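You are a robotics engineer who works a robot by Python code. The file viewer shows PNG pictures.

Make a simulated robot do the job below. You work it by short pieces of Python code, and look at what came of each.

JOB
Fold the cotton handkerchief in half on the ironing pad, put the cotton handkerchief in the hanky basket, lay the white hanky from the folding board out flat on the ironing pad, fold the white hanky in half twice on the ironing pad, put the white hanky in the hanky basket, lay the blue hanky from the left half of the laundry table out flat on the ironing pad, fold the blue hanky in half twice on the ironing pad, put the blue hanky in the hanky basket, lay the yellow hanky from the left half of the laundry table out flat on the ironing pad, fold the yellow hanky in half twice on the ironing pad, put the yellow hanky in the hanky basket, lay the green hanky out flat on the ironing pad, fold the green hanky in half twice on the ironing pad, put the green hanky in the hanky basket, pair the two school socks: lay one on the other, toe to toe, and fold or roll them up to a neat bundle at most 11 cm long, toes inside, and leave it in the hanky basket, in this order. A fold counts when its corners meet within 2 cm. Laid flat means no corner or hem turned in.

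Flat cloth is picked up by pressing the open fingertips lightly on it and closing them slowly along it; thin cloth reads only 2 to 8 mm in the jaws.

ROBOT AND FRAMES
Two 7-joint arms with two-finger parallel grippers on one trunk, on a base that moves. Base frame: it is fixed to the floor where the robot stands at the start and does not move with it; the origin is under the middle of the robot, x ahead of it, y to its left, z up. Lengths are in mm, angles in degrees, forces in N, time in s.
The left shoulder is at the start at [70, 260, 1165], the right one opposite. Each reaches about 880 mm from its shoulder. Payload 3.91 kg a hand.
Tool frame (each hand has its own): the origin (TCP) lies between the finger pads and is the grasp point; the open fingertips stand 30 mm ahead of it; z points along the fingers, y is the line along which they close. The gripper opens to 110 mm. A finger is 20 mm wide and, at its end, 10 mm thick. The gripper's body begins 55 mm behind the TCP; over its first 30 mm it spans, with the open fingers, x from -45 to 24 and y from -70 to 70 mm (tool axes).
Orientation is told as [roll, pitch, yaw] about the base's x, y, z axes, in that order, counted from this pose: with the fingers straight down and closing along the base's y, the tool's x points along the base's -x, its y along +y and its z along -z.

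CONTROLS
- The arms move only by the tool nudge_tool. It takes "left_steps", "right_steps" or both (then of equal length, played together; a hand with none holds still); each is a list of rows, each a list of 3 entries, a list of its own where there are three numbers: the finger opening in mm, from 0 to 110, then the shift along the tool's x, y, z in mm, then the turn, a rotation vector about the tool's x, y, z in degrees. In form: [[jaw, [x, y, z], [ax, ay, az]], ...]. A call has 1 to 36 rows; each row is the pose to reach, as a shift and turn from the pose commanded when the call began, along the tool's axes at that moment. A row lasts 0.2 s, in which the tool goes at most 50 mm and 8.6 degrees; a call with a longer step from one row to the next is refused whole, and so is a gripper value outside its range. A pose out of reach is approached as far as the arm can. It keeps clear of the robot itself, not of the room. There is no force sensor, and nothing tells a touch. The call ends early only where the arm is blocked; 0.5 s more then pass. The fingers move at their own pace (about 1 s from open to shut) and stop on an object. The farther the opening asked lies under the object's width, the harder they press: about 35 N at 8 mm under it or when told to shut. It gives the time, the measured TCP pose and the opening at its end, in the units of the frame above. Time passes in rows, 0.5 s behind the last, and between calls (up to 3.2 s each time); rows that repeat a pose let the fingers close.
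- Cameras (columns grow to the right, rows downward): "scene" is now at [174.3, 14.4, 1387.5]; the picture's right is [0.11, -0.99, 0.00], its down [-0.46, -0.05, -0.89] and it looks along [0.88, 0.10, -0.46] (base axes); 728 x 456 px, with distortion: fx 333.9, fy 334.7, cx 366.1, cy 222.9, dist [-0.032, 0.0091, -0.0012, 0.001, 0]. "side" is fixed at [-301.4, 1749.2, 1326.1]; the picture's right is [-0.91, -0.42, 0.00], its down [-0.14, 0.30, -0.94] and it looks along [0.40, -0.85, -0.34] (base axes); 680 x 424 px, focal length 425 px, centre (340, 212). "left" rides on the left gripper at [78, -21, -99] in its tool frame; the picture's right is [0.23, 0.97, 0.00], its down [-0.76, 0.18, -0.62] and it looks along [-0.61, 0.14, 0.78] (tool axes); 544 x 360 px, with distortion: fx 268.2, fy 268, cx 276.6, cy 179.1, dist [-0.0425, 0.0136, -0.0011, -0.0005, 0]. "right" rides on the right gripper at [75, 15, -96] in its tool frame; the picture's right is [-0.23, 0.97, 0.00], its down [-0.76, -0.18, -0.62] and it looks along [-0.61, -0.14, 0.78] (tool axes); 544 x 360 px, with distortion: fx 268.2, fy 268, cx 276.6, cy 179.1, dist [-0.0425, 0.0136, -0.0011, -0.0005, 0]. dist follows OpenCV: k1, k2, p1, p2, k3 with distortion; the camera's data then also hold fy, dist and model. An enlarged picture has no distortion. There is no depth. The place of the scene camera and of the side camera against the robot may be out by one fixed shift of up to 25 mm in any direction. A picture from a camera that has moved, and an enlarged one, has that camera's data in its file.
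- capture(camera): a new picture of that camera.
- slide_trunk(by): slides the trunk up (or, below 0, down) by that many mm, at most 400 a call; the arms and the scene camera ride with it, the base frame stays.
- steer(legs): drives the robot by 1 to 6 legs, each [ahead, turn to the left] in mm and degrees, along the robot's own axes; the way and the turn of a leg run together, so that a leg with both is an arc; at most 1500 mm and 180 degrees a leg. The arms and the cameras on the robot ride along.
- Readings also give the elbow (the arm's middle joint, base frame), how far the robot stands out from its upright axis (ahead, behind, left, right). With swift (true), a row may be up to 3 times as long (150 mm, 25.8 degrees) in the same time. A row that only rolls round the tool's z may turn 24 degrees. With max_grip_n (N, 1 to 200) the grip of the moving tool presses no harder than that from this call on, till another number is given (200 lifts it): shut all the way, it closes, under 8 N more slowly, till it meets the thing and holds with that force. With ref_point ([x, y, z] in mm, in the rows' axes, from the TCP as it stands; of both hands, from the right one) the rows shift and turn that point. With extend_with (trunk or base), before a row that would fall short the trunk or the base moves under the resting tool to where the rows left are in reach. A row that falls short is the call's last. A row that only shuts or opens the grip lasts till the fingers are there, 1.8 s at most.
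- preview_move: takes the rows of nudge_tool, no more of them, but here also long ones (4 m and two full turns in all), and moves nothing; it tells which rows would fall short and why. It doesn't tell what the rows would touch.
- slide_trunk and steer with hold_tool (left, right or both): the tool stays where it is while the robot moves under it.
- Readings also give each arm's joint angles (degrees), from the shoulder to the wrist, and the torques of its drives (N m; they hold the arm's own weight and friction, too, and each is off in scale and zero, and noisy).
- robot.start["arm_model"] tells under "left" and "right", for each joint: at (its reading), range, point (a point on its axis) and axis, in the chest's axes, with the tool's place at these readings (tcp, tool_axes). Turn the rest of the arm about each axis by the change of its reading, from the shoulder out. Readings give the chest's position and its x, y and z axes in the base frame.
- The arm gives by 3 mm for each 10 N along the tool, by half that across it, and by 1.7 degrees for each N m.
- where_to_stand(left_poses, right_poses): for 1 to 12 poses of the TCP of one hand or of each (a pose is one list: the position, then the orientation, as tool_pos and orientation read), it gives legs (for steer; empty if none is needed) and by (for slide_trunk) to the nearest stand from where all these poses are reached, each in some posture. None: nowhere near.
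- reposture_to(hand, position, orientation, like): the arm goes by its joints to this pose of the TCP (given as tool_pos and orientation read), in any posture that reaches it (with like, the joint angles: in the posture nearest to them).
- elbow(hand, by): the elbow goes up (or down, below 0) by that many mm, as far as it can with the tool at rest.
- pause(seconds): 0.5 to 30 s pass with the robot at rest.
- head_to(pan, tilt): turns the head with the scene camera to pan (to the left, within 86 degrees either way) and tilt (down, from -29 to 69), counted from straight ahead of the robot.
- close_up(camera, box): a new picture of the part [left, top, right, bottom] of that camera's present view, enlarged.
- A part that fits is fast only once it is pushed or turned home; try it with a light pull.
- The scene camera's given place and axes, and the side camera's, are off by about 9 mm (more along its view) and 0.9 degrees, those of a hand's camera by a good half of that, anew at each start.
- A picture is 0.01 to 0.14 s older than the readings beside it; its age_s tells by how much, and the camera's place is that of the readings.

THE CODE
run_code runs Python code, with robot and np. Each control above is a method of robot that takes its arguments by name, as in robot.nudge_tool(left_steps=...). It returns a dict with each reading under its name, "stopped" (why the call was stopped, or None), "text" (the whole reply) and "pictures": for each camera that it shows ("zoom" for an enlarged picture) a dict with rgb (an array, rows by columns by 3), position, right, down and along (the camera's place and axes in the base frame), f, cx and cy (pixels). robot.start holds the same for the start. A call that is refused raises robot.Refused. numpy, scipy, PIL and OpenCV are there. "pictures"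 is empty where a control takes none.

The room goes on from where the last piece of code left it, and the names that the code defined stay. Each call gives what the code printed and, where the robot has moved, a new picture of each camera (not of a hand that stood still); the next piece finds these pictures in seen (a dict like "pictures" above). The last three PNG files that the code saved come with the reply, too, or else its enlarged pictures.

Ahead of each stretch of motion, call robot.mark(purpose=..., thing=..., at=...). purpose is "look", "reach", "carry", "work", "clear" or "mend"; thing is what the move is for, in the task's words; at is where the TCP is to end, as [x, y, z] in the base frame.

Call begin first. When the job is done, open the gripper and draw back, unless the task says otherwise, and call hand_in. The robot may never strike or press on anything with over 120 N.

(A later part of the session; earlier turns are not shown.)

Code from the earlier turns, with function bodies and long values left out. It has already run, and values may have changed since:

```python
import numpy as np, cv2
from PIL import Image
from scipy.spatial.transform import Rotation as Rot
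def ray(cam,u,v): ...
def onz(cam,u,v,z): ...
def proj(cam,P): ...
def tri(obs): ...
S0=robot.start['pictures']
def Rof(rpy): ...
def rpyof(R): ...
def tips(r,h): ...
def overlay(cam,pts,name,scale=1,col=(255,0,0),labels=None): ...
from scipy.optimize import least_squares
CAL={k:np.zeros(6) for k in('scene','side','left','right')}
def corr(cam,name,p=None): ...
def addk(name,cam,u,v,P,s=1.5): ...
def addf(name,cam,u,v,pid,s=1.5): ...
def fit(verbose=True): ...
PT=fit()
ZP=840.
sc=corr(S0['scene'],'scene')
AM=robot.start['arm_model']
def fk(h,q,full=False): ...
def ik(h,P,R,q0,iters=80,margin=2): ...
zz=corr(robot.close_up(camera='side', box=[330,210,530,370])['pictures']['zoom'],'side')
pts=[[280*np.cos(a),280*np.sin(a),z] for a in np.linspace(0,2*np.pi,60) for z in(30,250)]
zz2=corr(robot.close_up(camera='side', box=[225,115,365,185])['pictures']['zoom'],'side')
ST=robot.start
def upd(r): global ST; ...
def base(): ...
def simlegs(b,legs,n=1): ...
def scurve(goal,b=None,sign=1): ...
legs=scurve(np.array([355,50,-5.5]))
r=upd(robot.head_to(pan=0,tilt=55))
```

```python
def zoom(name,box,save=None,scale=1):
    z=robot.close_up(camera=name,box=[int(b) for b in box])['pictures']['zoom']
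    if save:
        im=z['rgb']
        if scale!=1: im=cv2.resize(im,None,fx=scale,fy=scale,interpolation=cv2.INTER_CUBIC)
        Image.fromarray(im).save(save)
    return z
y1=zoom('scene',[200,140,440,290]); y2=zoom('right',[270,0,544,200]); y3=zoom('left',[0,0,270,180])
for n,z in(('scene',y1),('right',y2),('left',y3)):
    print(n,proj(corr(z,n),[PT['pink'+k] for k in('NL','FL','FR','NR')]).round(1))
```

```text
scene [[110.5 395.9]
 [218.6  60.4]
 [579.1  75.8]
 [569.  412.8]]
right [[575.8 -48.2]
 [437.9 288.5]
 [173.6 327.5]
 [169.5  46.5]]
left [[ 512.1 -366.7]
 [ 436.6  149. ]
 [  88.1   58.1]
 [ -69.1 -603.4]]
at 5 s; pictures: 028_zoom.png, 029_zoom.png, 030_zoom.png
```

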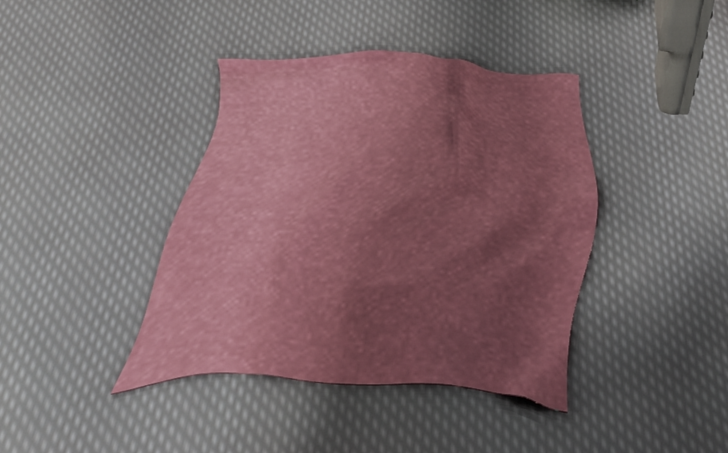

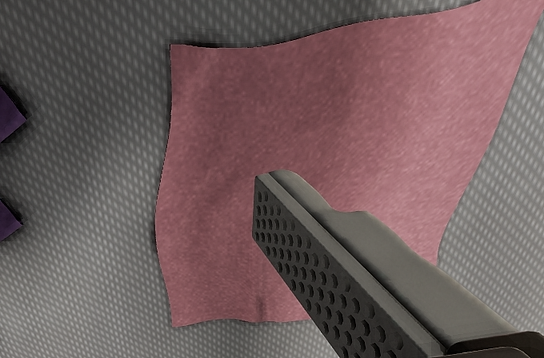

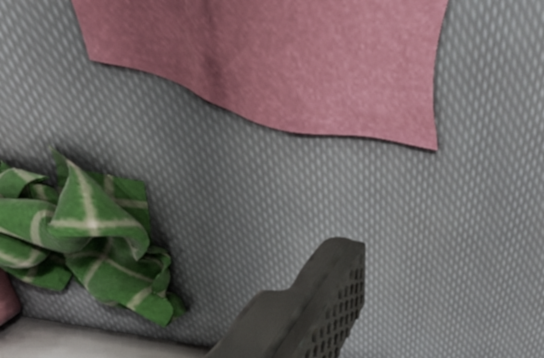

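```python
for k,(u,v) in dict(NL=(110,393),FL=(218,59),FR=(579,75),NR=(567,412)).items(): addf('scene',y1,u,v,'pink'+k,1.2)
for k,(u,v) in dict(FR=(172,326),NR=(170,44)).items(): addf('right',y2,u,v,'pink'+k,1.2)
for k,(u,v) in dict(FL=(437,151),FR=(89,59)).items(): addf('left',y3,u,v,'pink'+k,1.2)
PT=fit()
def ortho(cam,x0,x1,y0,y1,z=None,s=2.0,name='o.png',grid=50,marks=None,gain=1.0):
    # top-down map: up = +x, left = +y ; cam must be corrected
    z=ZP+2 if z is None else z
    H=int((x1-x0)*s);W=int((y1-y0)*s)
    X,Y=np.meshgrid(x1-(np.arange(H)+.5)/s,y1-(np.arange(W)+.5)/s,indexing='ij')
    q=proj(cam,np.stack([X.ravel(),Y.ravel(),np.full(X.size,z)],1)).astype(np.float32).reshape(H,W,2)
    im=cv2.remap(np.ascontiguousarray(cam['rgb']),q[...,0],q[...,1],cv2.INTER_CUBIC)
    if gain!=1: im=np.clip(im.astype(float)*gain,0,255).astype(np.uint8)
    raw=im.copy()
    if grid:
        for x in range(int(np.ceil(x0/grid))*grid,int(x1)+1,grid):
            r=int((x1-x)*s);cv2.putText(im,str(x),(2,r-2),0,0.4,(255,255,0),1)
            for y in range(int(np.ceil(y0/grid))*grid,int(y1)+1,grid):
                cv2.drawMarker(im,(int((y1-y)*s),r),(255,255,0),cv2.MARKER_CROSS,7,1)
        for y in range(int(np.ceil(y0/grid))*grid,int(y1)+1,grid):
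            cv2.putText(im,str(y),(int((y1-y)*s)+2,12),0,0.4,(255,255,0),1)
    for m in (marks if marks is not None else []): cv2.circle(im,(int((y1-m[1])*s),int((x1-m[0])*s)),3,(255,0,0),-1)
    if name: Image.fromarray(im).save(name)
    return raw
def cap(name): return corr(robot.capture(camera=name)['pictures'][name],name)
ortho(cap('scene'),620,1280,-540,460,s=1.1,name='a.png')
```

```text
scene [  0.2   -0.14  -0.98 -15.21  11.51  -3.36] +- [0.13 0.11 0.08 1.11 1.05 0.63]
side [ -0.1   -0.14   0.06  -3.06   4.01 -18.2 ] +- [0.15 0.12 0.12 4.22 4.85 4.56]
left [-0.3   0.   -0.08  0.6  -5.62  3.89] +- [0.14 0.12 0.11 0.48 0.59 0.65]
right [-0.15  0.46 -0.04 -3.54  3.06  5.97] +- [0.19 0.18 0.22 0.62 0.67 0.66]
doorc [679.2  18.7 752.8] [1.6 1.2 2. ]
doorc2 [684.1  20.7 136.3] [ 5.1  4.1 18.3]
knob [6.498e+02 2.000e-01 7.097e+02] [1.4 1.  1.8]
pinkFL [1005.5  208.8  844.9] [1.2 0.8 1.6]
pinkFR [976.7 -36.5 841.7] [1.2 0.9 1.6]
pinkNL [754.4 245.2 841.4] [1.1 0.8 1.4]
pinkNR [ 7.260e+02 -6.000e-01  8.407e+02] [0.9 0.7 1.5]
power [705.9 602.6 759.1] [1.5 1.7 1.7]
start [696.8 498.2 760. ] [1.5 1.5 1.7]
tealFL [1020.4  847.5  850.9] [2.3 2.2 2. ]
tealFR [991.4 602.6 852.3] [2.5 2.1 2. ]
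tealNL [770.5 876.6 850.3] [1.7 2.1 1.6]
tealNR [744.  629.7 850. ] [1.5 1.6 1.5]
rms 0.531791361195716
 out 0 scene (577, 409, array([ 557.30402217,  241.11753705, 1136.8       ])) [-2.3 -0.5]
at 5 s; pictures: a.png
```

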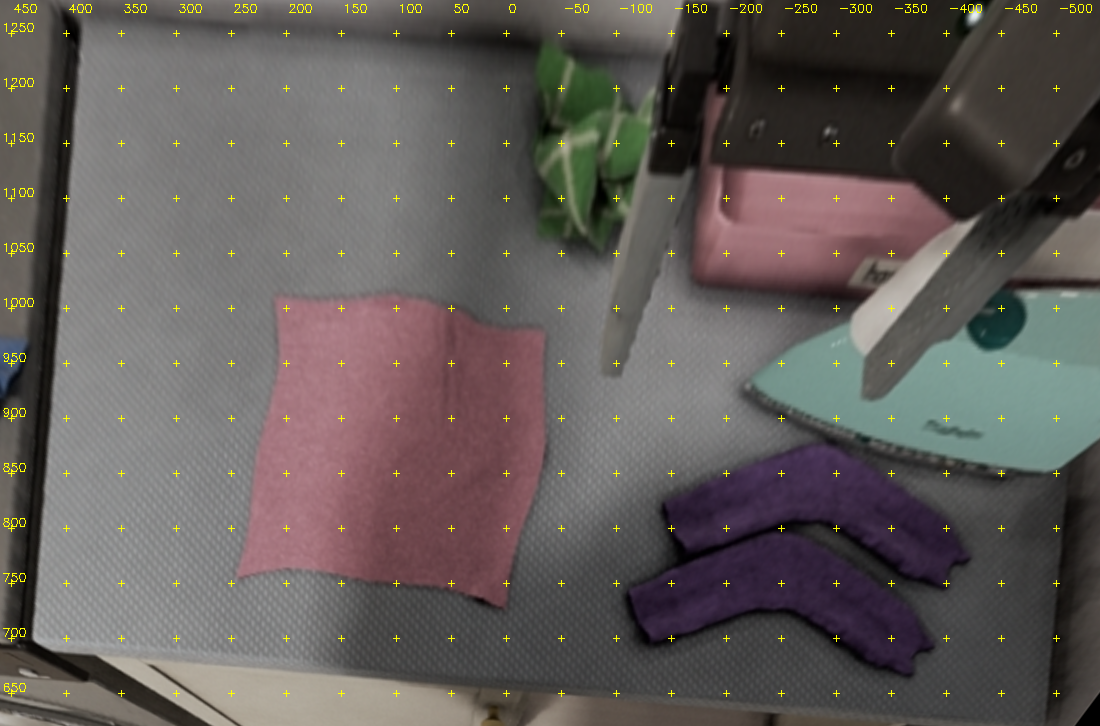

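```python
from scipy.spatial.transform import Slerp
from scipy.ndimage import gaussian_filter1d
CMD={};JAW={'left':110.,'right':110.}
def pose(h): return np.array(ST[h+'_tool_pos'],float),Rof(ST[h+'_orientation'])
def sync(*hs):
    for h in (hs or('left','right')): CMD[h]=pose(h)
def torows(h,poses,c=None):
    P0,Rc=c or CMD[h]
    return [[float(round(j,1)),[float(a) for a in np.round(Rc.T@(P-P0),2)],[float(a) for a in np.round(np.degrees(Rot.from_matrix(Rc.T@R).as_rotvec()),3)]] for P,R,j in poses]
def plan(L=None,R=None,v=40,w=8,smooth=0.25,ease=True,n=None):
    # keys: list of (P,Rmat,jaw); both lists of the same length, played together
    K={h:k for h,k in(('left',L),('right',R)) if k}
    nk=len(next(iter(K.values())));D=200;t=np.linspace(0,nk,nk*D+1);den={}
    for h,k in K.items():
        ks=[(CMD[h][0],CMD[h][1],JAW[h])]+[(np.array(a,float),b,c) for a,b,c in k]
        P=np.stack([np.interp(t,range(nk+1),[q[0][i] for q in ks]) for i in range(3)],1)
        Q=Slerp(range(nk+1),Rot.from_matrix([q[1] for q in ks]))(t).as_quat()
        for i in range(1,len(Q)):
            if Q[i]@Q[i-1]<0: Q[i]*=-1
        J=np.interp(t,range(nk+1),[q[2] for q in ks])
        if smooth and nk>1:
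            def sm(A):
                m=min(int(4*smooth*D),len(A)-1)
                B=np.vstack([2*A[0]-A[m:0:-1],A,2*A[-1]-A[-2:-m-2:-1]])
                return gaussian_filter1d(B,smooth*D*0.6,axis=0)[m:-m]
            P=sm(P);Q=sm(Q)
        den[h]=(P,Rot.from_quat(Q),J)
    c=np.zeros(len(t)-1)+1e-9
    for P,Q,J in den.values():
        c=np.maximum(c,np.maximum(np.linalg.norm(np.diff(P,axis=0),axis=1)/v,np.degrees((Q[1:]*Q[:-1].inv()).magnitude())/w))
        c=np.maximum(c,np.abs(np.diff(J))/20)
    s=np.concatenate([[0],np.cumsum(c)]);tot=s[-1]
    if n is None: n=max(1,int(np.ceil(tot+(1.2 if ease and tot>1.5 else 0))))
    wts=np.ones(n)
    if ease and n>=4: wts[0]=.55;wts[-1]=.35;wts[-2]=.8
    while wts.max()/wts.sum()*tot>1.02: wts=np.insert(wts,len(wts)//2,1)
    ss=np.cumsum(wts)/wts.sum()*tot
    idx=np.minimum(np.searchsorted(s,ss-1e-9),len(t)-1);idx[-1]=len(t)-1
    out={}
    for h,(P,Q,J) in den.items():
        js=[];last=JAW[h]
        for i in idx:
            fin=J[-1]
            if abs(J[i]-last)>=3.2 and (abs(J[i]-fin)>=3.2 or abs(J[i]-fin)<1e-6): last=J[i]
            js.append(last)
        js[-1]=J[-1]
        out[h]=[(P[i],Q[i].as_matrix(),j) for i,j in zip(idx,js)]
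        out[h][-1]=(np.array(K[h][-1][0],float),K[h][-1][1],K[h][-1][2])
    return out
def join(*ps):
    return {h:sum([p[h] for p in ps],[]) for h in ps[0]}
def prev(p):
    n=len(next(iter(p.values())));st=max(1,int(np.ceil(n/36)))
    ii=list(range(n-1,-1,-st))[::-1]
    r=robot.preview_move(**{h+'_steps':torows(h,[p[h][i] for i in ii]) for h in p});print(n,'rows;',r['text'][:900]);return r
def status():
    for h in('left','right'):
        P,R=pose(h);d=P-CMD[h][0];a=np.degrees(Rot.from_matrix(R@CMD[h][1].T).magnitude())
        print(h,P,ST[h+'_orientation'],'gap',ST[h+'_finger_gap'],'err',d.round(1),round(a,1),'q',np.round(ST[h+'_joint angles']).astype(int).tolist(),'tq',ST[h+'_joint torques'][:4],'elb',ST[h+'_elbow'])
    print('t',ST['t'],'chest',ST['chest position'])
def play(p,quiet=False,**kw):
    n=len(next(iter(p.values())))
    nch=int(np.ceil(n/36));cs=int(np.ceil(n/nch))
    for a in range(0,n,cs):
        r=upd(robot.nudge_tool(**{h+'_steps':torows(h,p[h][a:a+cs]) for h in p},**kw))
        for h in p:
            P,R,j=p[h][a:a+cs][-1];CMD[h]=(np.array(P,float),R);JAW[h]=j
        bad=r.get('stopped') or any(np.linalg.norm(pose(h)[0]-CMD[h][0])>12 for h in p)
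        if bad:
            print(r['text']);status();sync(*p.keys());raise RuntimeError('move fell short')
    if not quiet: status()
    return r
def vec(deg): return np.array([np.cos(np.radians(deg)),np.sin(np.radians(deg)),0.])
Zu=np.array([0,0,1.])
def tilt(R,head,ang):
    # lean so that the fingers point toward heading 'head' by ang degrees from straight down
    ax=np.cross(-Zu,vec(head));return Rot.from_rotvec(ax*np.radians(ang)).as_matrix()@R
def tcp(tip,R): return np.array(tip,float)-30*R[:,2]
sync()
u=vec(-7.3);v_=vec(82.7)
Rp=Rof([0,0,-97.3]);g=36
FL=np.array([1005.0,208.8,0]);FR=np.array([976.7,-36.5,0])
gL=FL-17*v_-(g/2+4+2)*u; gR=FR+17*v_-(g/2+4+1)*u
print(gL,gR)
p=plan(L=[(gL+Zu*(ZP+130),Rp,g),(gL+Zu*(ZP+45),Rp,g)],R=[(gR+Zu*(ZP+130)-15*u,Rp,g),(gR+Zu*(ZP+45),Rp,g)])
r=prev(p)
```

```text
[979.03443503 194.98734508   0.        ] [956.04652617 -16.71530848   0.        ]
15 rows; every row is in reach
at 5 s; pictures: scene, side
```

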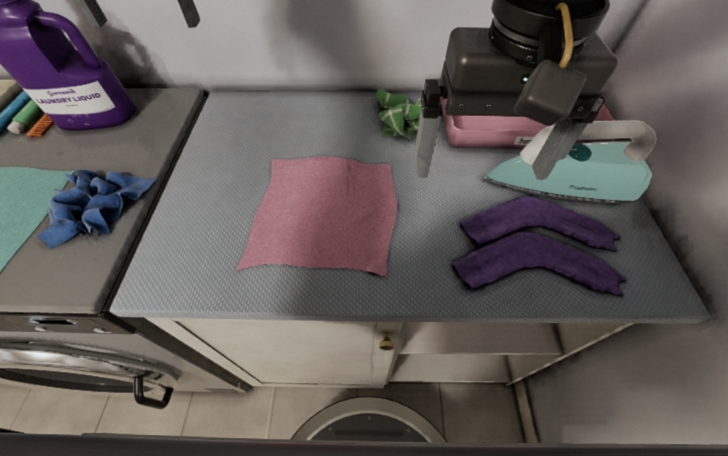

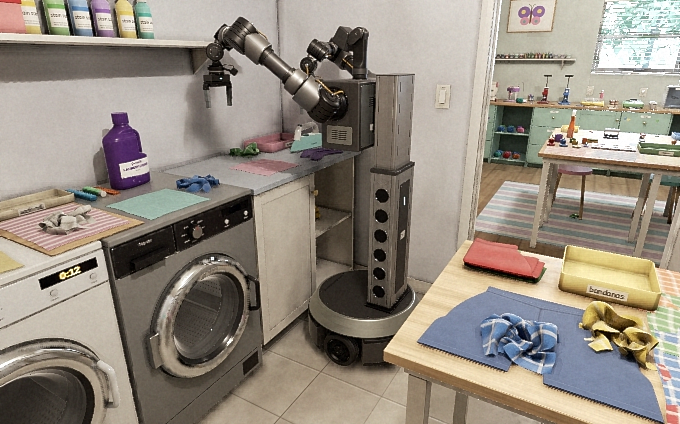

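```python
robot.mark(purpose='reach',thing='cotton handkerchief',at=[979,195,870])
r=play(p)
```

```text
left [979.5 195.7 884.6] [-0.2, 0.0, -97.3] gap 35.9 err [ 0.5  0.7 -0.4] 0.2 q [105, 16, -126, 79, -61, 20, 61] tq [26.19, 0.51, 6.43, -1.49] elb [818.0, 350.0, 1242.0]
right [955.9 -16.6 884.9] [0.1, -0.2, -97.4] gap 35.5 err [-0.1  0.1 -0.1] 0.2 q [101, -8, -122, 60, -65, 25, -107] tq [24.46, 1.91, 4.83, -3.49] elb [775.0, -166.0, 1219.0]
t 8.1 chest [356.1, 52.0, 1165.8]
at 8 s; pictures: scene, right, left, side
```

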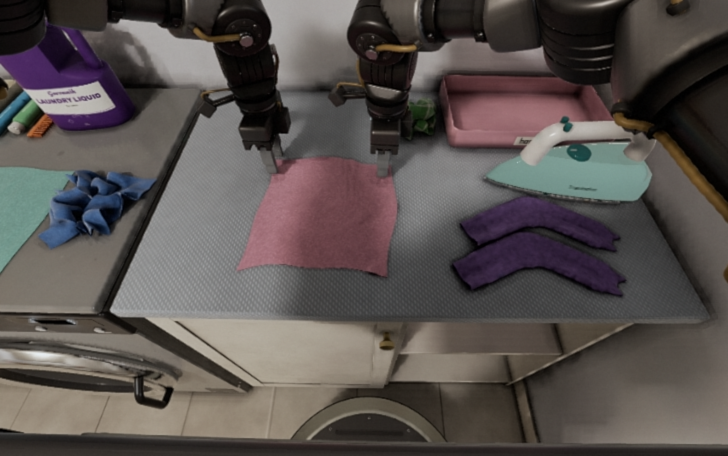

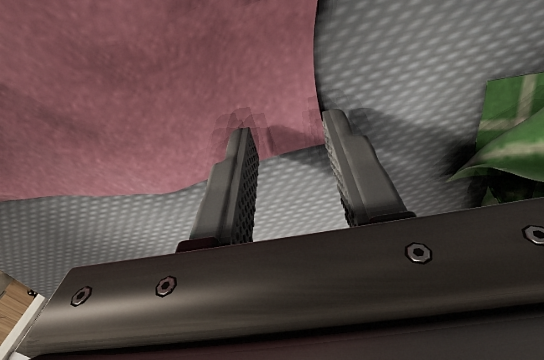

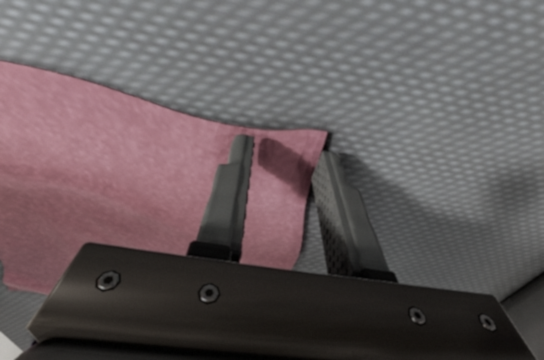

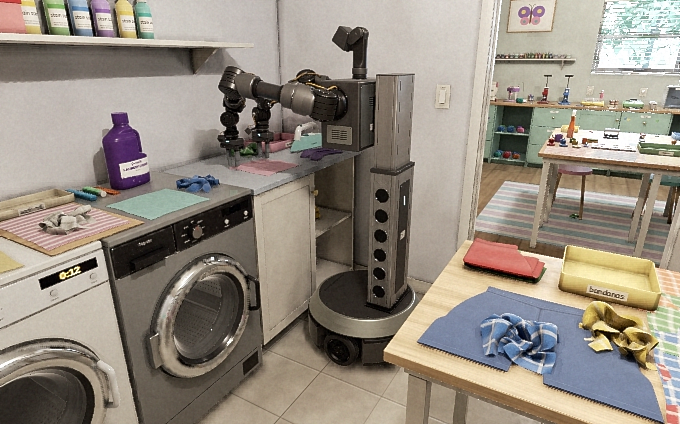

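```python
w1=zoom('left',[200,80,400,215]); w2=zoom('right',[200,70,400,205]); w3=zoom('scene',[420,55,670,210])
print(proj(corr(w1,'left'),PT['pinkFL']),proj(corr(w2,'right'),PT['pinkFR']))
print(proj(corr(w1,'left'),tips(ST,'left')[::2]).round(0),proj(corr(w2,'right'),tips(ST,'right')[::2]).round(0))
```

```text
[[359.32732487 135.75838215]] [[352.48506927 192.93270858]]
[[135. 225.]
 [152. 144.]
 [297. 255.]
 [327. 180.]] [[164. 236.]
 [136. 152.]
 [333. 204.]
 [321. 113.]]
at 8 s; pictures: 036_zoom.png, 037_zoom.png, 038_zoom.png
```

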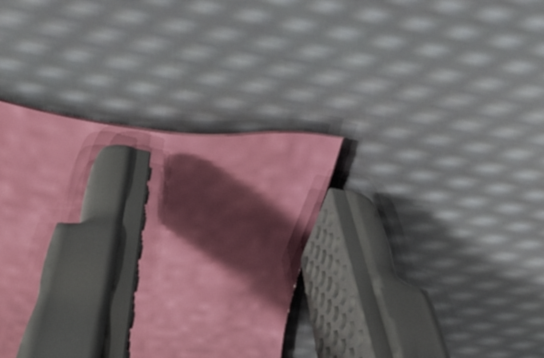

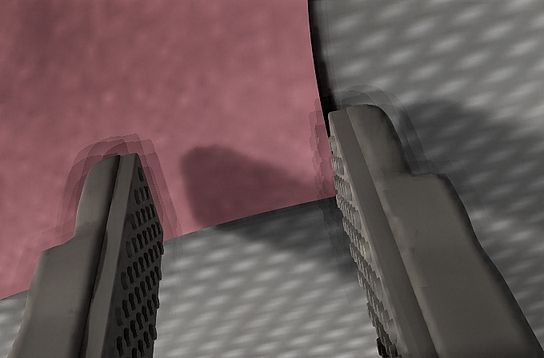

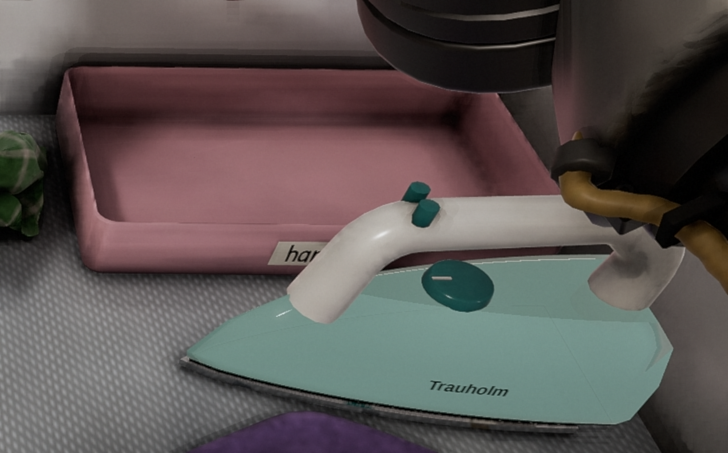

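```python
addf('left',w1,343,137,'pinkFL',4)
tl=tips(ST,'left');tr=tips(ST,'right')
for i,(a,b) in {2:(150,150),4:(302,261),6:(330,188)}.items(): addk('left',w1,a,b,tl[i],3)
for i,(a,b) in {0:(163,237),2:(137,153),6:(330,112)}.items(): addk('right',w2,a,b,tr[i],3)
PT=fit(False);print({k:PT[k].round(1) for k in PT if 'pink' in k});print({k:CAL[k].round(2) for k in CAL})
c3=corr(w3,'scene')
print('rim FL',tri([(c3,66,69),(zz2,92,168)]),'rim NL',tri([(c3,100,220),(zz2,213,181)]),'rim FR',tri([(c3,490,75),(zz2,275,128)]))
for n,(a,b) in dict(FL=(66,69),NL=(100,220),Fm=(380,70),R1=(500,94),R2=(560,190),Nm=(335,226)).items(): print(n,onz(c3,a,b,895).round(0))
print('bottom NL',onz(c3,90,270,840).round(0))
print('iron button',tri([(c3,425,206),(zz2,369,89)]),tri([(c3,418,187),(zz2,357,88)]),'tip',tri([(c3,184,356),(zz2,317,222)]))
for n,(a,b) in dict(h1=(560,215),h2=(660,240)).items(): print(n,onz(c3,a,b,975).round(0))
print(onz(corr(w1,'left'),343,137,843),onz(corr(w2,'right'),335,197,841.5),onz(corr(w2,'right'),326,130,842.5),onz(corr(w1,'left'),303,270,843))
```

```text
{'pinkFL': array([1003.9,  208.8,  845.3]), 'pinkFR': array([976. , -36.3, 841.7]), 'pinkNL': array([753.8, 245.1, 841.5]), 'pinkNR': array([ 7.256e+02, -5.000e-01,  8.407e+02])}
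{'scene': array([  0.16,  -0.16,  -0.98, -15.09,  11.38,  -3.15]), 'side': array([ -0.09,  -0.11,   0.02,  -3.83,   3.68, -16.24]), 'left': array([-0.25,  0.01, -0.08,  0.54, -5.94,  3.95]), 'right': array([-0.08,  0.51, -0.05, -3.77,  3.19,  6.1 ])}
rim FL (array([1205.4, -183.2,  893.7]), [0.1, 0.1]) rim NL (array([1023.5, -168.3,  892.6]), [4.0, 4.0]) rim FR (array([1177.7, -533.7,  891.1]), [1.0, 1.0])
FL [1203. -183.  895.]
NL [1015. -167.  895.]
Fm [1186. -441.  895.]
R1 [1146. -524.  895.]
R2 [1026. -511.  895.]
Nm [ 997. -331.  895.]
bottom NL [1024. -174.  840.]
iron button (array([ 902.3, -306.7,  987.3]), [0.8, 0.8]) (array([ 920.1, -310.5,  986.8]), [0.6, 0.6]) tip (array([ 923. , -215.8,  848.9]), [1.0, 1.0])
h1 [ 905. -395.  975.]
h2 [ 880. -442.  975.]
[1002.53904194  207.68797327  843.        ] [972.7290649  -36.18442286 841.5       ] [974.84537965 -19.1639249  842.5       ] [1000.83992036  170.89163896  843.        ]
at 8 s; pictures: none, as the robot has not moved
```

```python
gR=gR-2.5*u
p=plan(L=[(gL+Zu*(ZP+29.5),Rp,g)],R=[(gR+Zu*(ZP+29.5),Rp,g)],v=8)
r=play(p)
```

```text
left [979.1 195.  871.5] [0.0, 0.0, -97.3] gap 35.9 err [0.1 0.  2. ] 0.0 q [103, 16, -126, 78, -60, 19, 61] tq [24.53, 0.05, 6.1, -1.66] elb [820.0, 349.0, 1233.0]
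right [953.1 -16.4 871.6] [0.3, -0.1, -97.4] gap 35.5 err [-0.5 -0.   2.1] 0.3 q [99, -8, -122, 60, -64, 24, -106] tq [21.99, 0.13, 3.85, -3.38] elb [776.0, -167.0, 1211.0]
t 9.3 chest [355.1, 51.7, 1166.0]
at 9 s; pictures: scene, right, left, side
```

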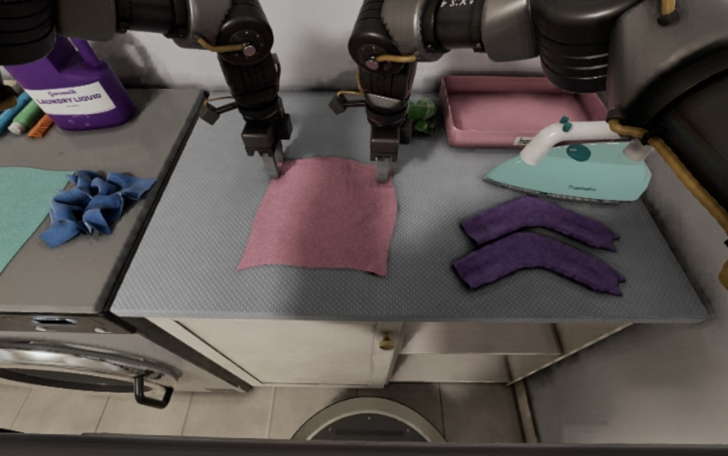

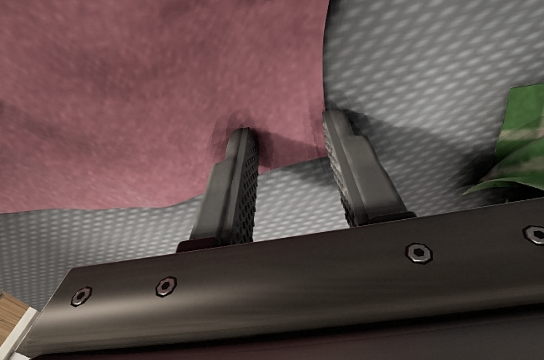

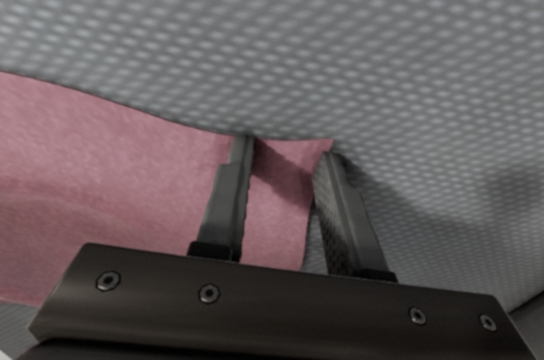

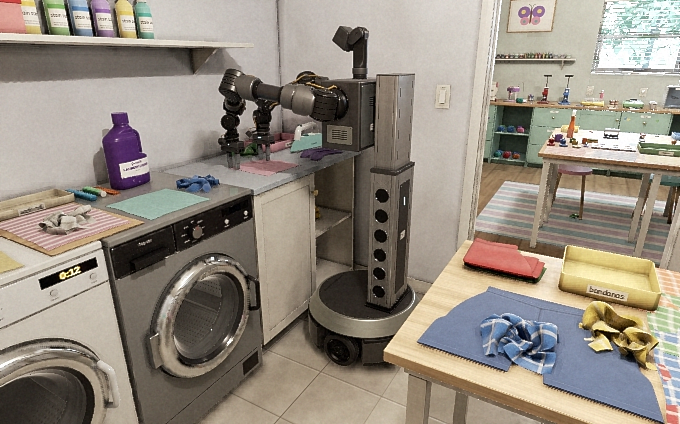

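```python
def pinch(hs,shift=None,step=6,lift=0.0,end=0):
    # shift: dict hand -> unit vector along which the TCP follows half of the closing
    n=int(np.ceil((max(JAW[h] for h in hs)-end)/step));p={}
    for h in hs:
        P,R=CMD[h];g0=JAW[h];rows=[]
        nh=max(1,min(n,int((g0-end)//3.5)))
        for i in range(1,n+1):
            j=g0+(end-g0)*min(1,i/nh)
            d=(g0-max(j,3))/2*(shift[h] if shift and h in shift else 0)
            rows.append((P+d+Zu*lift*i/n,R,j))
        p[h]=rows+[rows[-1]]
    return p
robot.mark(purpose='work',thing='fold the cotton handkerchief in half',at=[760,228,880])
r=play(pinch(['left','right'],{'left':-u,'right':-u}))
w1=zoom('left',[200,80,400,215]); w2=zoom('right',[200,70,400,205])
```

```text
left [963.1 197.2 871.5] [0.0, -0.1, -97.2] gap 7.7 err [0.4 0.1 2. ] 0.1 q [104, 18, -125, 83, -61, 16, 64] tq [23.1, -0.99, 5.62, -0.54] elb [818.0, 361.0, 1235.0]
right [937.5 -14.5 871.6] [0.0, 0.0, -97.5] gap 8.0 err [ 0.3 -0.2  2.1] 0.2 q [100, -6, -120, 66, -65, 21, -103] tq [21.8, 1.05, 4.51, -2.15] elb [777.0, -178.0, 1214.0]
t 10.8 chest [355.2, 51.8, 1165.8]
at 11 s; pictures: scene, right, left, side, 042_zoom.png, 043_zoom.png
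```

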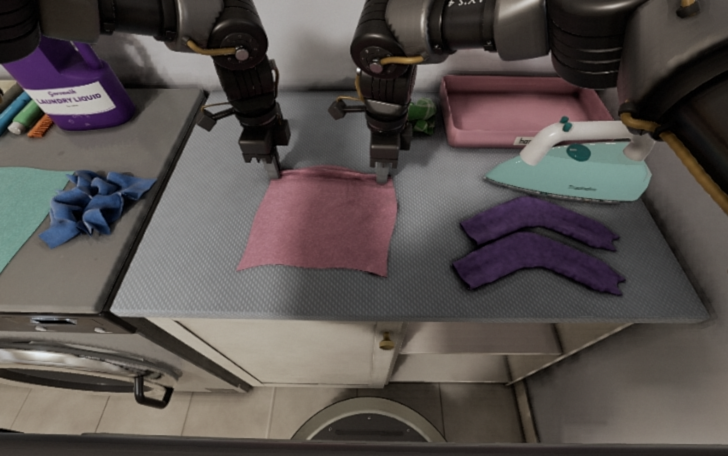

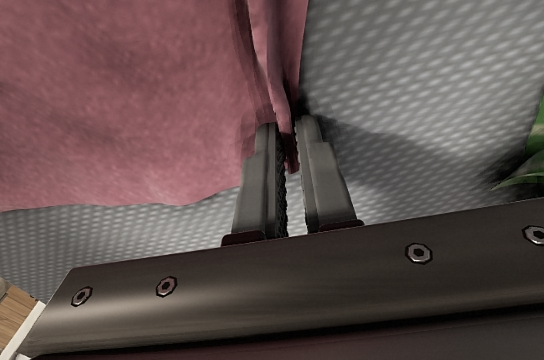

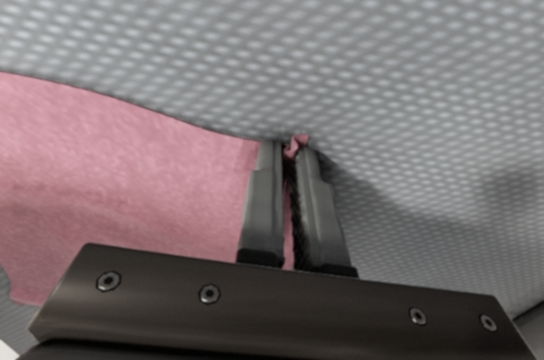

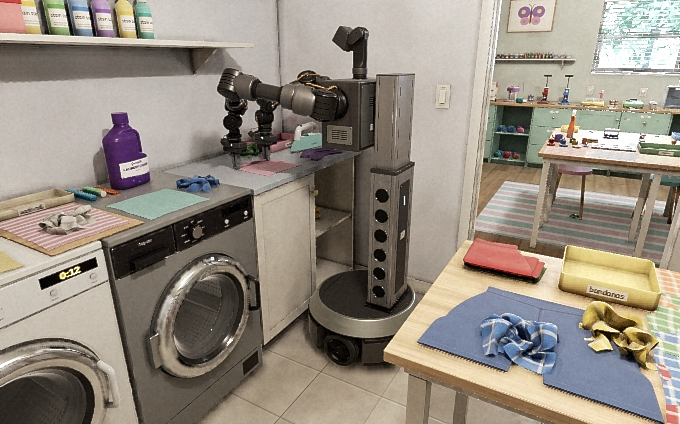

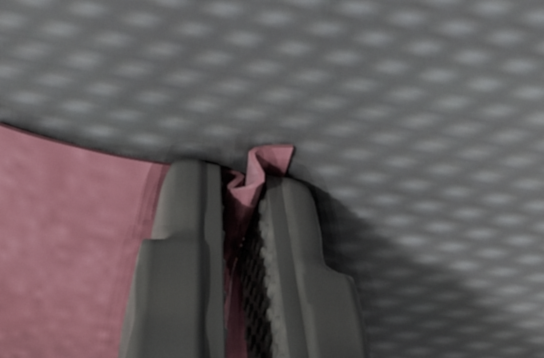

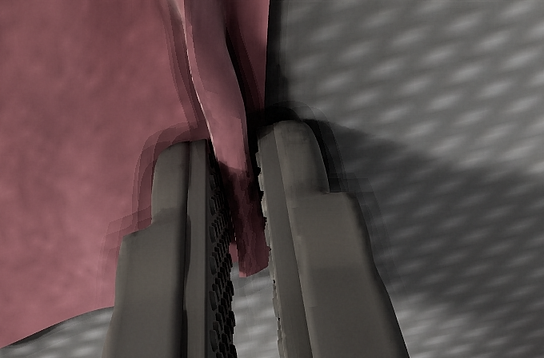

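```python
def tipof(h): P,R=CMD[h];return P+30*R[:,2]
def foldarc(ends,head,ang,H,n=14,ang0=0):
    # ends: hand -> final fingertip centre; the tool leans toward 'head' by 'ang' on the way
    p={}
    for h,E in ends.items():
        S=tipof(h);R=CMD[h][1];rows=[]
        for i in range(1,n+1):
            t=i/n;t=0.5*t+0.5*(3*t*t-2*t**3);a=np.pi*t;f=0.65*(1-np.cos(a))/2+0.35*t
            T=S+(E-S)*f+Zu*H*np.sin(a)**0.9 if i<n else E
            Ri=tilt(R,head,ang*t);rows.append((tcp(T,Ri),Ri,JAW[h]))
        p[h]=rows
    return p
NLp=np.array([753.8,245.1,0]);NRp=np.array([725.6,-0.5,0])
eL=NLp+40*u-15.6*v_+Zu*(ZP+15); eR=NRp+39*u+17.1*v_+Zu*(ZP+15)
p=foldarc({'left':eL,'right':eR},-7.3,38,58)
print(np.round([q[0]+30*q[1][:,2] for q in p['left']]))
r=prev(p)
```

```text
[[960. 198. 849.]
 [954. 198. 860.]
 [945. 200. 872.]
 [933. 202. 884.]
 [917. 204. 894.]
 [898. 207. 901.]
 [877. 211. 905.]
 [856. 214. 905.]
 [837. 217. 901.]
 [821. 220. 894.]
 [809. 222. 884.]
 [800. 223. 874.]
 [795. 224. 864.]
 [791. 225. 855.]]
14 rows; left hand would fall short: row 11, 12, 13, 14 (row 11: joint 3, 4 at its end (1 is at the shoulder); short by 14.0 mm and 2.0 degrees; the last pose is in reach with the trunk moved by 50.0 mm; with extend_with the robot looks for a place from which the rows are in reach)
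right hand would fall short: row 14 (row 14: joint 2, 5 at its end (1 is at the shoulder); short by 10.0 mm and 2.0 degrees; the last pose is in reach with the trunk moved by 100.0 mm; with extend_with the robot looks for a place from which the rows are in reach)
at 11 s; pictures: scene, side
```

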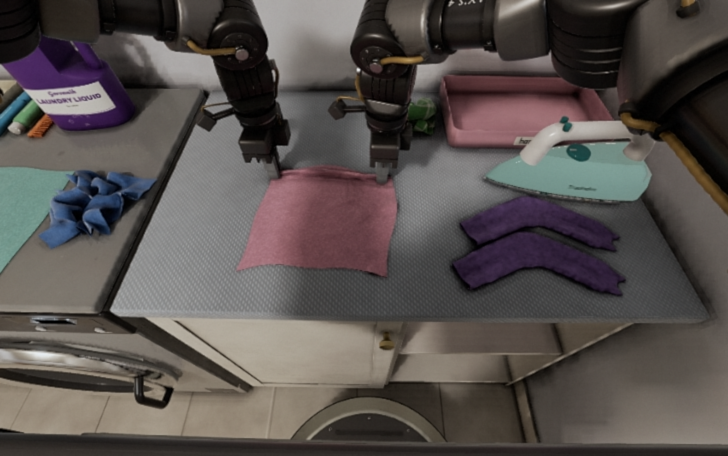

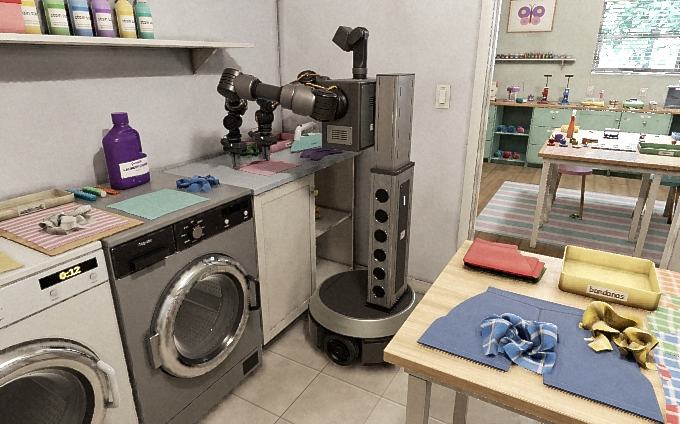

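```python
for ang in (28,22,15):
    p=foldarc({'left':eL,'right':eR},-7.3,ang,58); print(ang); r=prev(p)
def chestT():
    A=np.array(ST['chest axes']).T;U,_,Vt=np.linalg.svd(A);return np.array(ST['chest position']),U@Vt
for h in('left','right'):
    c,A=chestT();P,R=fk(h,ST[h+'_joint angles']);print(h,c+A@P-pose(h)[0])
```

```text
28
14 rows; left hand would fall short: row 13, 14 (row 13: joint 3, 4 at its end (1 is at the shoulder); short by 13.0 mm and 2.0 degrees; the last pose is in reach with the trunk moved by 50.0 mm; with extend_with the robot looks for a place from which the rows are in reach)
22
14 rows; every row is in reach
15
14 rows; every row is in reach
left [-0.11238329 -0.47840131  0.27004718]
right [-0.15907751  0.01171109  0.16643285]
at 11 s; pictures: scene, side
```

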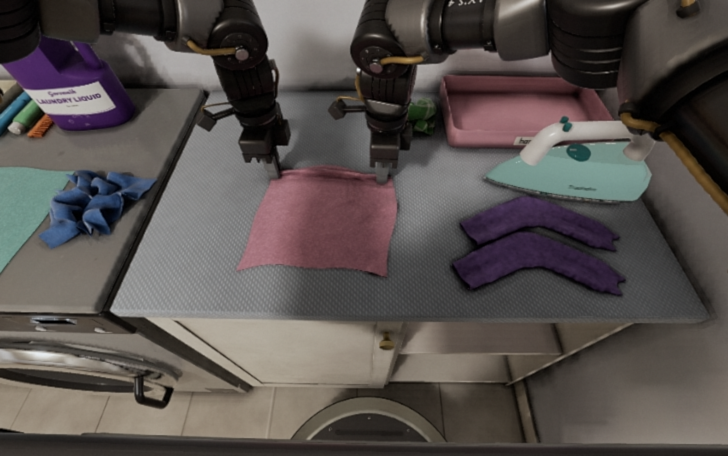

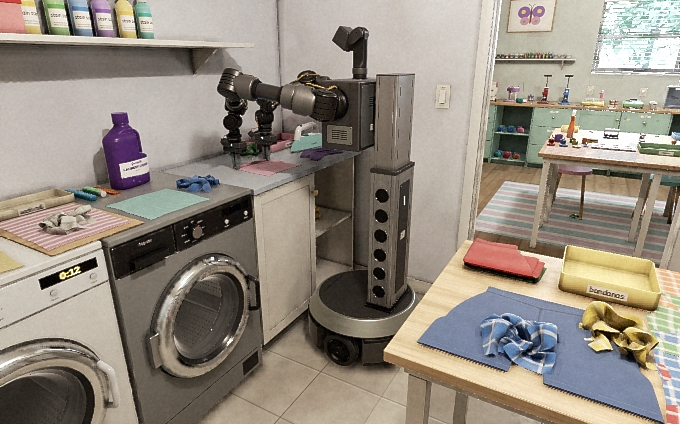

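```python
eL[2]=eR[2]=ZP+14
p=foldarc({'left':eL,'right':eR},-7.3,20,58)
r=play(p)
w1=zoom('left',[170,60,420,225]); w2=zoom('right',[170,50,420,215]);w3=zoom('scene',[210,170,430,310])
```

```text
left [781.1 226.1 882.8] [19.9, 0.0, -97.2] gap 7.6 err [-0.2  0.3  0.6] 0.1 q [108, 24, -126, 142, -67, -29, 111] tq [20.03, 0.35, 5.28, 0.68] elb [804.0, 403.0, 1259.0]
right [755.9  13.  882.6] [19.9, 0.0, -97.5] gap 8.0 err [-0.4  0.2  0.4] 0.2 q [107, -11, -115, 121, -71, -14, -47] tq [17.09, 2.89, 4.89, -1.48] elb [762.0, -145.0, 1262.0]
t 14.0 chest [356.1, 52.0, 1165.2]
at 14 s; pictures: scene, right, left, side, 052_zoom.png, 053_zoom.png, 054_zoom.png
```

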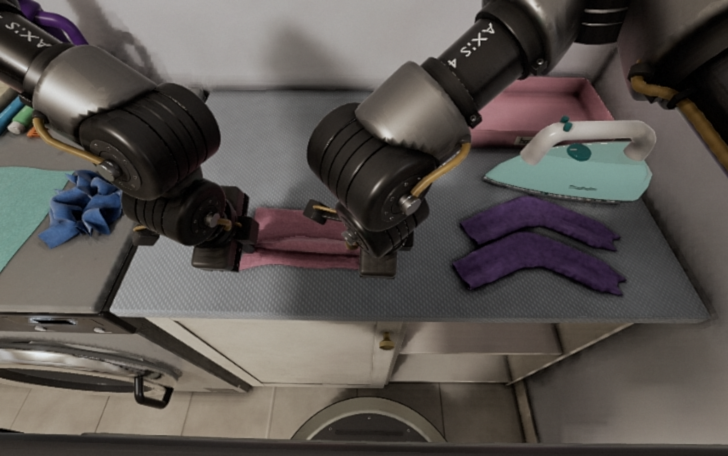

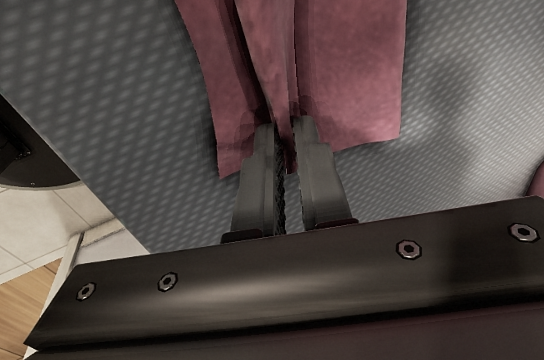

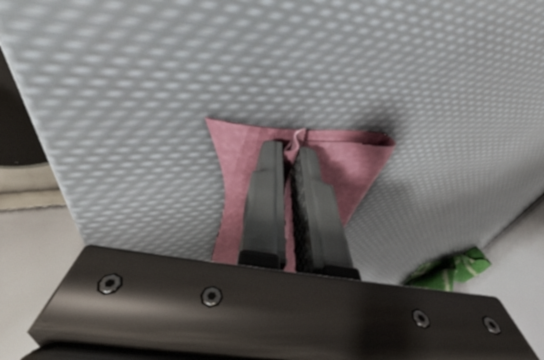

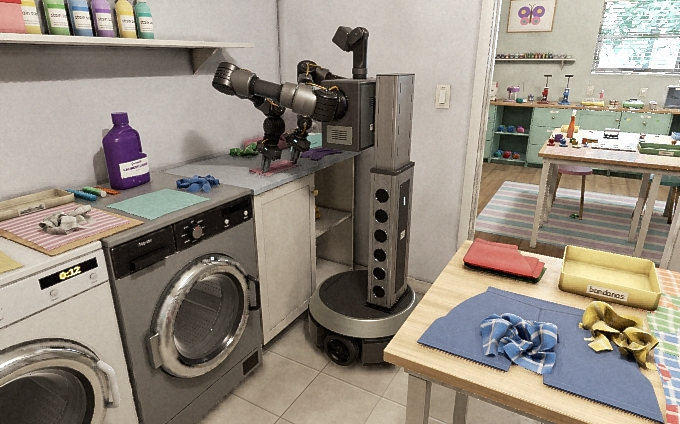

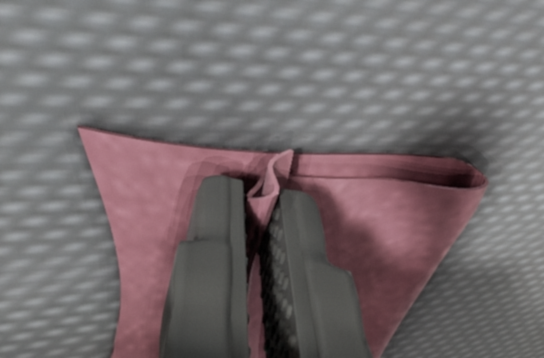

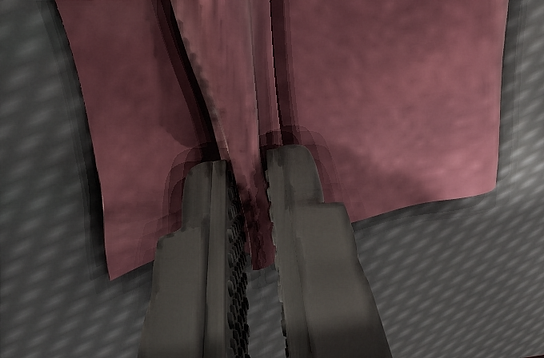

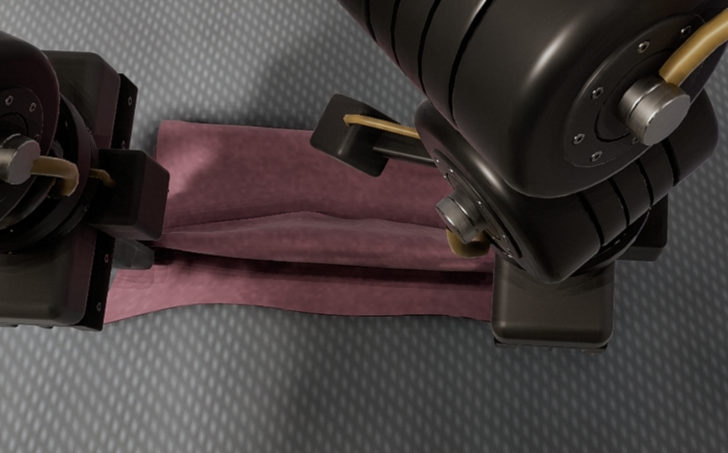

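```python
Rr=tilt(Rp,-7.3,4)
p=plan(L=[(tcp(eL-18*u+Zu*1,Rr),Rr,44)],R=[(tcp(eR-18*u+Zu*1,Rr),Rr,44)],n=4,ease=False)
r=play(p)
w1=zoom('left',[170,60,420,225]); w2=zoom('right',[170,50,420,215]);w3=zoom('scene',[210,170,430,310])
```

```text
left [771.2 227.4 884.9] [4.0, 0.0, -97.3] gap 43.8 err [-0.4  0.3 -0. ] 0.0 q [110, 28, -123, 135, -62, -8, 98] tq [19.37, -0.76, 5.99, 0.15] elb [793.0, 430.0, 1265.0]
right [746.5  13.6 885. ] [4.0, 0.2, -97.5] gap 44.2 err [-0.  -0.5  0.1] 0.3 q [105, -4, -111, 116, -66, 1, -60] tq [18.53, 1.28, 5.65, -1.78] elb [771.0, -192.0, 1252.0]
t 15.6 chest [356.1, 51.6, 1165.9]
at 16 s; pictures: scene, right, left, side, 057_zoom.png, 058_zoom.png, 059_zoom.png
```

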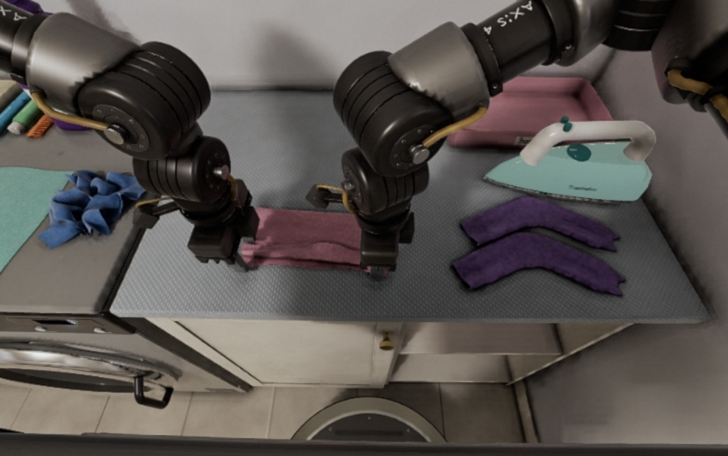

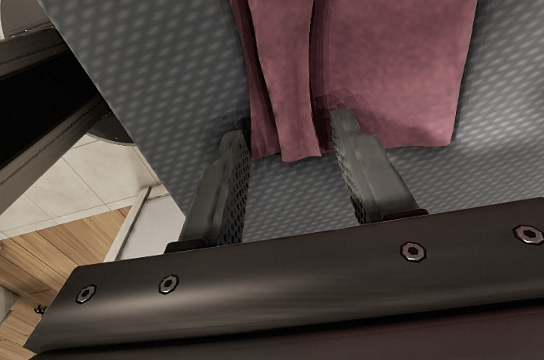

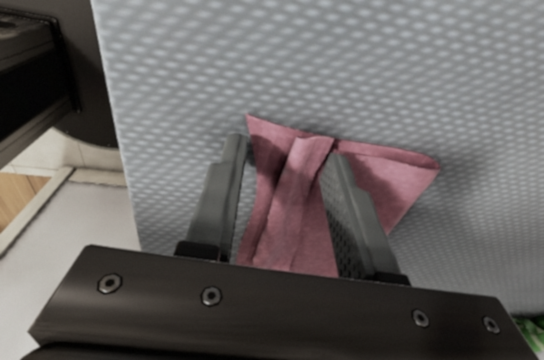

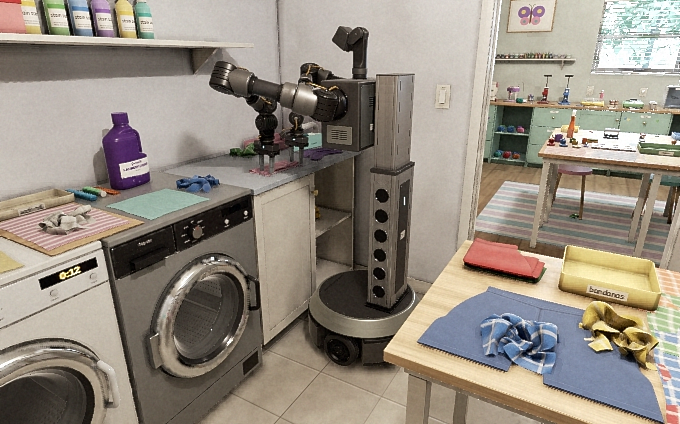

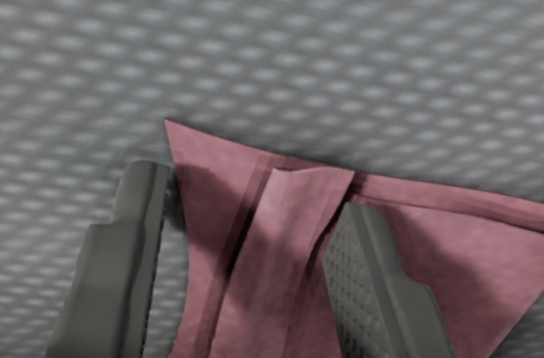

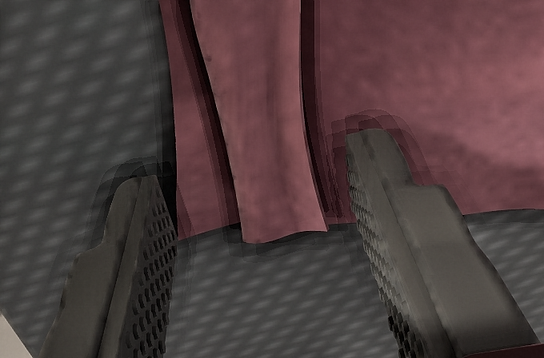

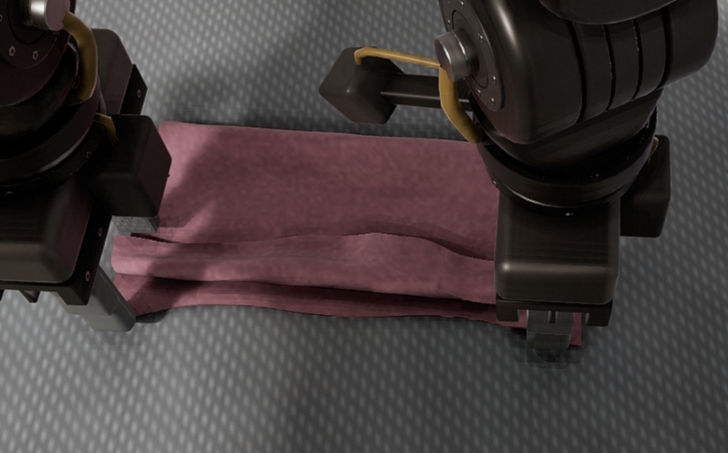

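```python
a,b,c=corr(w1,'left'),corr(w2,'right'),corr(w3,'scene')
print('flap corner',tri([(a,355,171),(c,115,236)]),'crease',tri([(a,274,169),(c,113,272)]))
print('NL',onz(a,164,119,841.5),'NR',onz(b,177,240,841),onz(c,581,346,841))
for z in(846,850,854): print(z,'R flap corner',onz(b,327,231,z).round(1),'crease',onz(b,245,243,z).round(1),'mid',onz(c,375,234,z).round(1),onz(c,375,287,z).round(1))
print(tips(ST,'left')[::2].round(1),tips(ST,'right')[::2].round(1))
L=cap('left');print('fold L',tri([(L,438,167),(c,163,124)]))
w4=zoom('side',[240,145,310,190])
```

```text
flap corner (array([800.4, 237.7, 849.8]), [1.0, 1.0]) crease (array([779.5, 236.2, 848.6]), [0.8, 0.8])
NL [750.77397952 244.91805205 841.5       ] NR [ 7.22106393e+02 -4.82389569e-01  8.41000000e+02] [ 7.25271602e+02 -2.45131563e-01  8.41000000e+02]
846 R flap corner [762.7 -11.1 846. ] crease [740.4  -5.8 846. ] mid [795.5 102.1 846. ] [763.5 102.1 846. ]
850 R flap corner [762.6  -8.2 850. ] crease [740.9  -3.1 850. ] mid [793.  101.7 850. ] [761.2 101.7 850. ]
854 R flap corner [762.5  -5.4 854. ] crease [ 7.415e+02 -4.000e-01  8.540e+02] mid [790.5 101.3 854. ] [759.  101.4 854. ]
[[750.3 220.  853.4]
 [752.9 239.8 853.4]
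 [793.7 214.4 856.5]
 [796.2 234.3 856.5]] [[7.254e+02 6.400e+00 8.535e+02]
 [7.280e+02 2.620e+01 8.536e+02]
 [7.691e+02 6.000e-01 8.566e+02]
 [7.718e+02 2.050e+01 8.566e+02]]
fold L (array([873.6, 220.8, 848.6]), [1.6, 1.6])
at 16 s; pictures: 062_zoom.png
```

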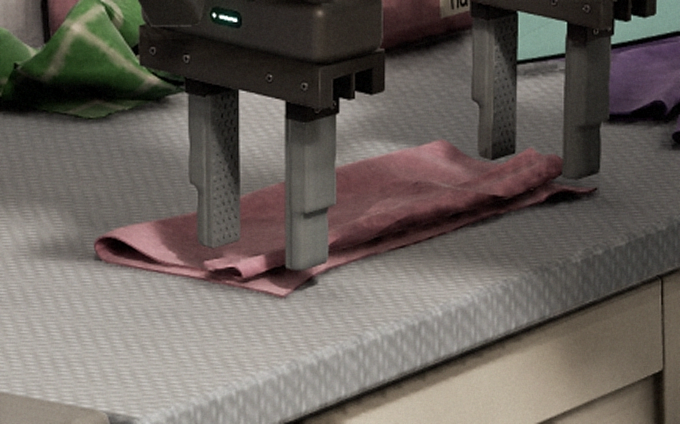

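```python
def tcp_face(face,R,jaw,side):
    # TCP for which the tip of the inner face of finger 'side' (+1/-1 along tool y) is at 'face'
    return np.array(face,float)-30*R[:,2]-side*jaw/2*R[:,1]
Rs=tilt(Rp,-7.3,-3);print(Rs[:,1])
fL=np.array([799.5,224.5,848.6]);fR=np.array([770.5,9.5,848.6])
p1=plan(L=[(tcp_face(fL,Rs,44,1),Rs,44)],R=[(tcp_face(fR,Rs,44,1),Rs,44)],n=2,ease=False)
p2={h:[(tcp_face(f-u*d,Rs,44,1),Rs,44) for d in(5,12,19,26,33,39)] for h,f in(('left',fL),('right',fR))}
p=join(p1,p2);r=prev(p)
if 'every row' in r['text']:
    r=play(p)
    w1=zoom('left',[170,60,420,225]); w2=zoom('right',[170,50,420,215]);w4=zoom('side',[240,145,310,190])
```

```text
[ 0.99053509 -0.12689047 -0.05233596]
8 rows; every row is in reach
left [740.5 232.3 880. ] [-2.9, 0.0, -97.2] gap 43.8 err [-0.1  0.3  0.3] 0.1 q [108, 29, -122, 136, -62, -2, 99] tq [19.79, -0.94, 6.07, 0.43] elb [794.0, 433.0, 1257.0]
right [711.   17.  879.6] [-2.9, -0.2, -97.5] gap 44.2 err [-0.6 -0.  -0.1] 0.3 q [103, -4, -110, 118, -64, 5, -58] tq [18.46, 1.6, 5.89, -1.52] elb [773.0, -194.0, 1242.0]
t 17.6 chest [355.8, 52.0, 1165.6]
at 18 s; pictures: scene, right, left, side, 065_zoom.png, 066_zoom.png, 067_zoom.png
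```

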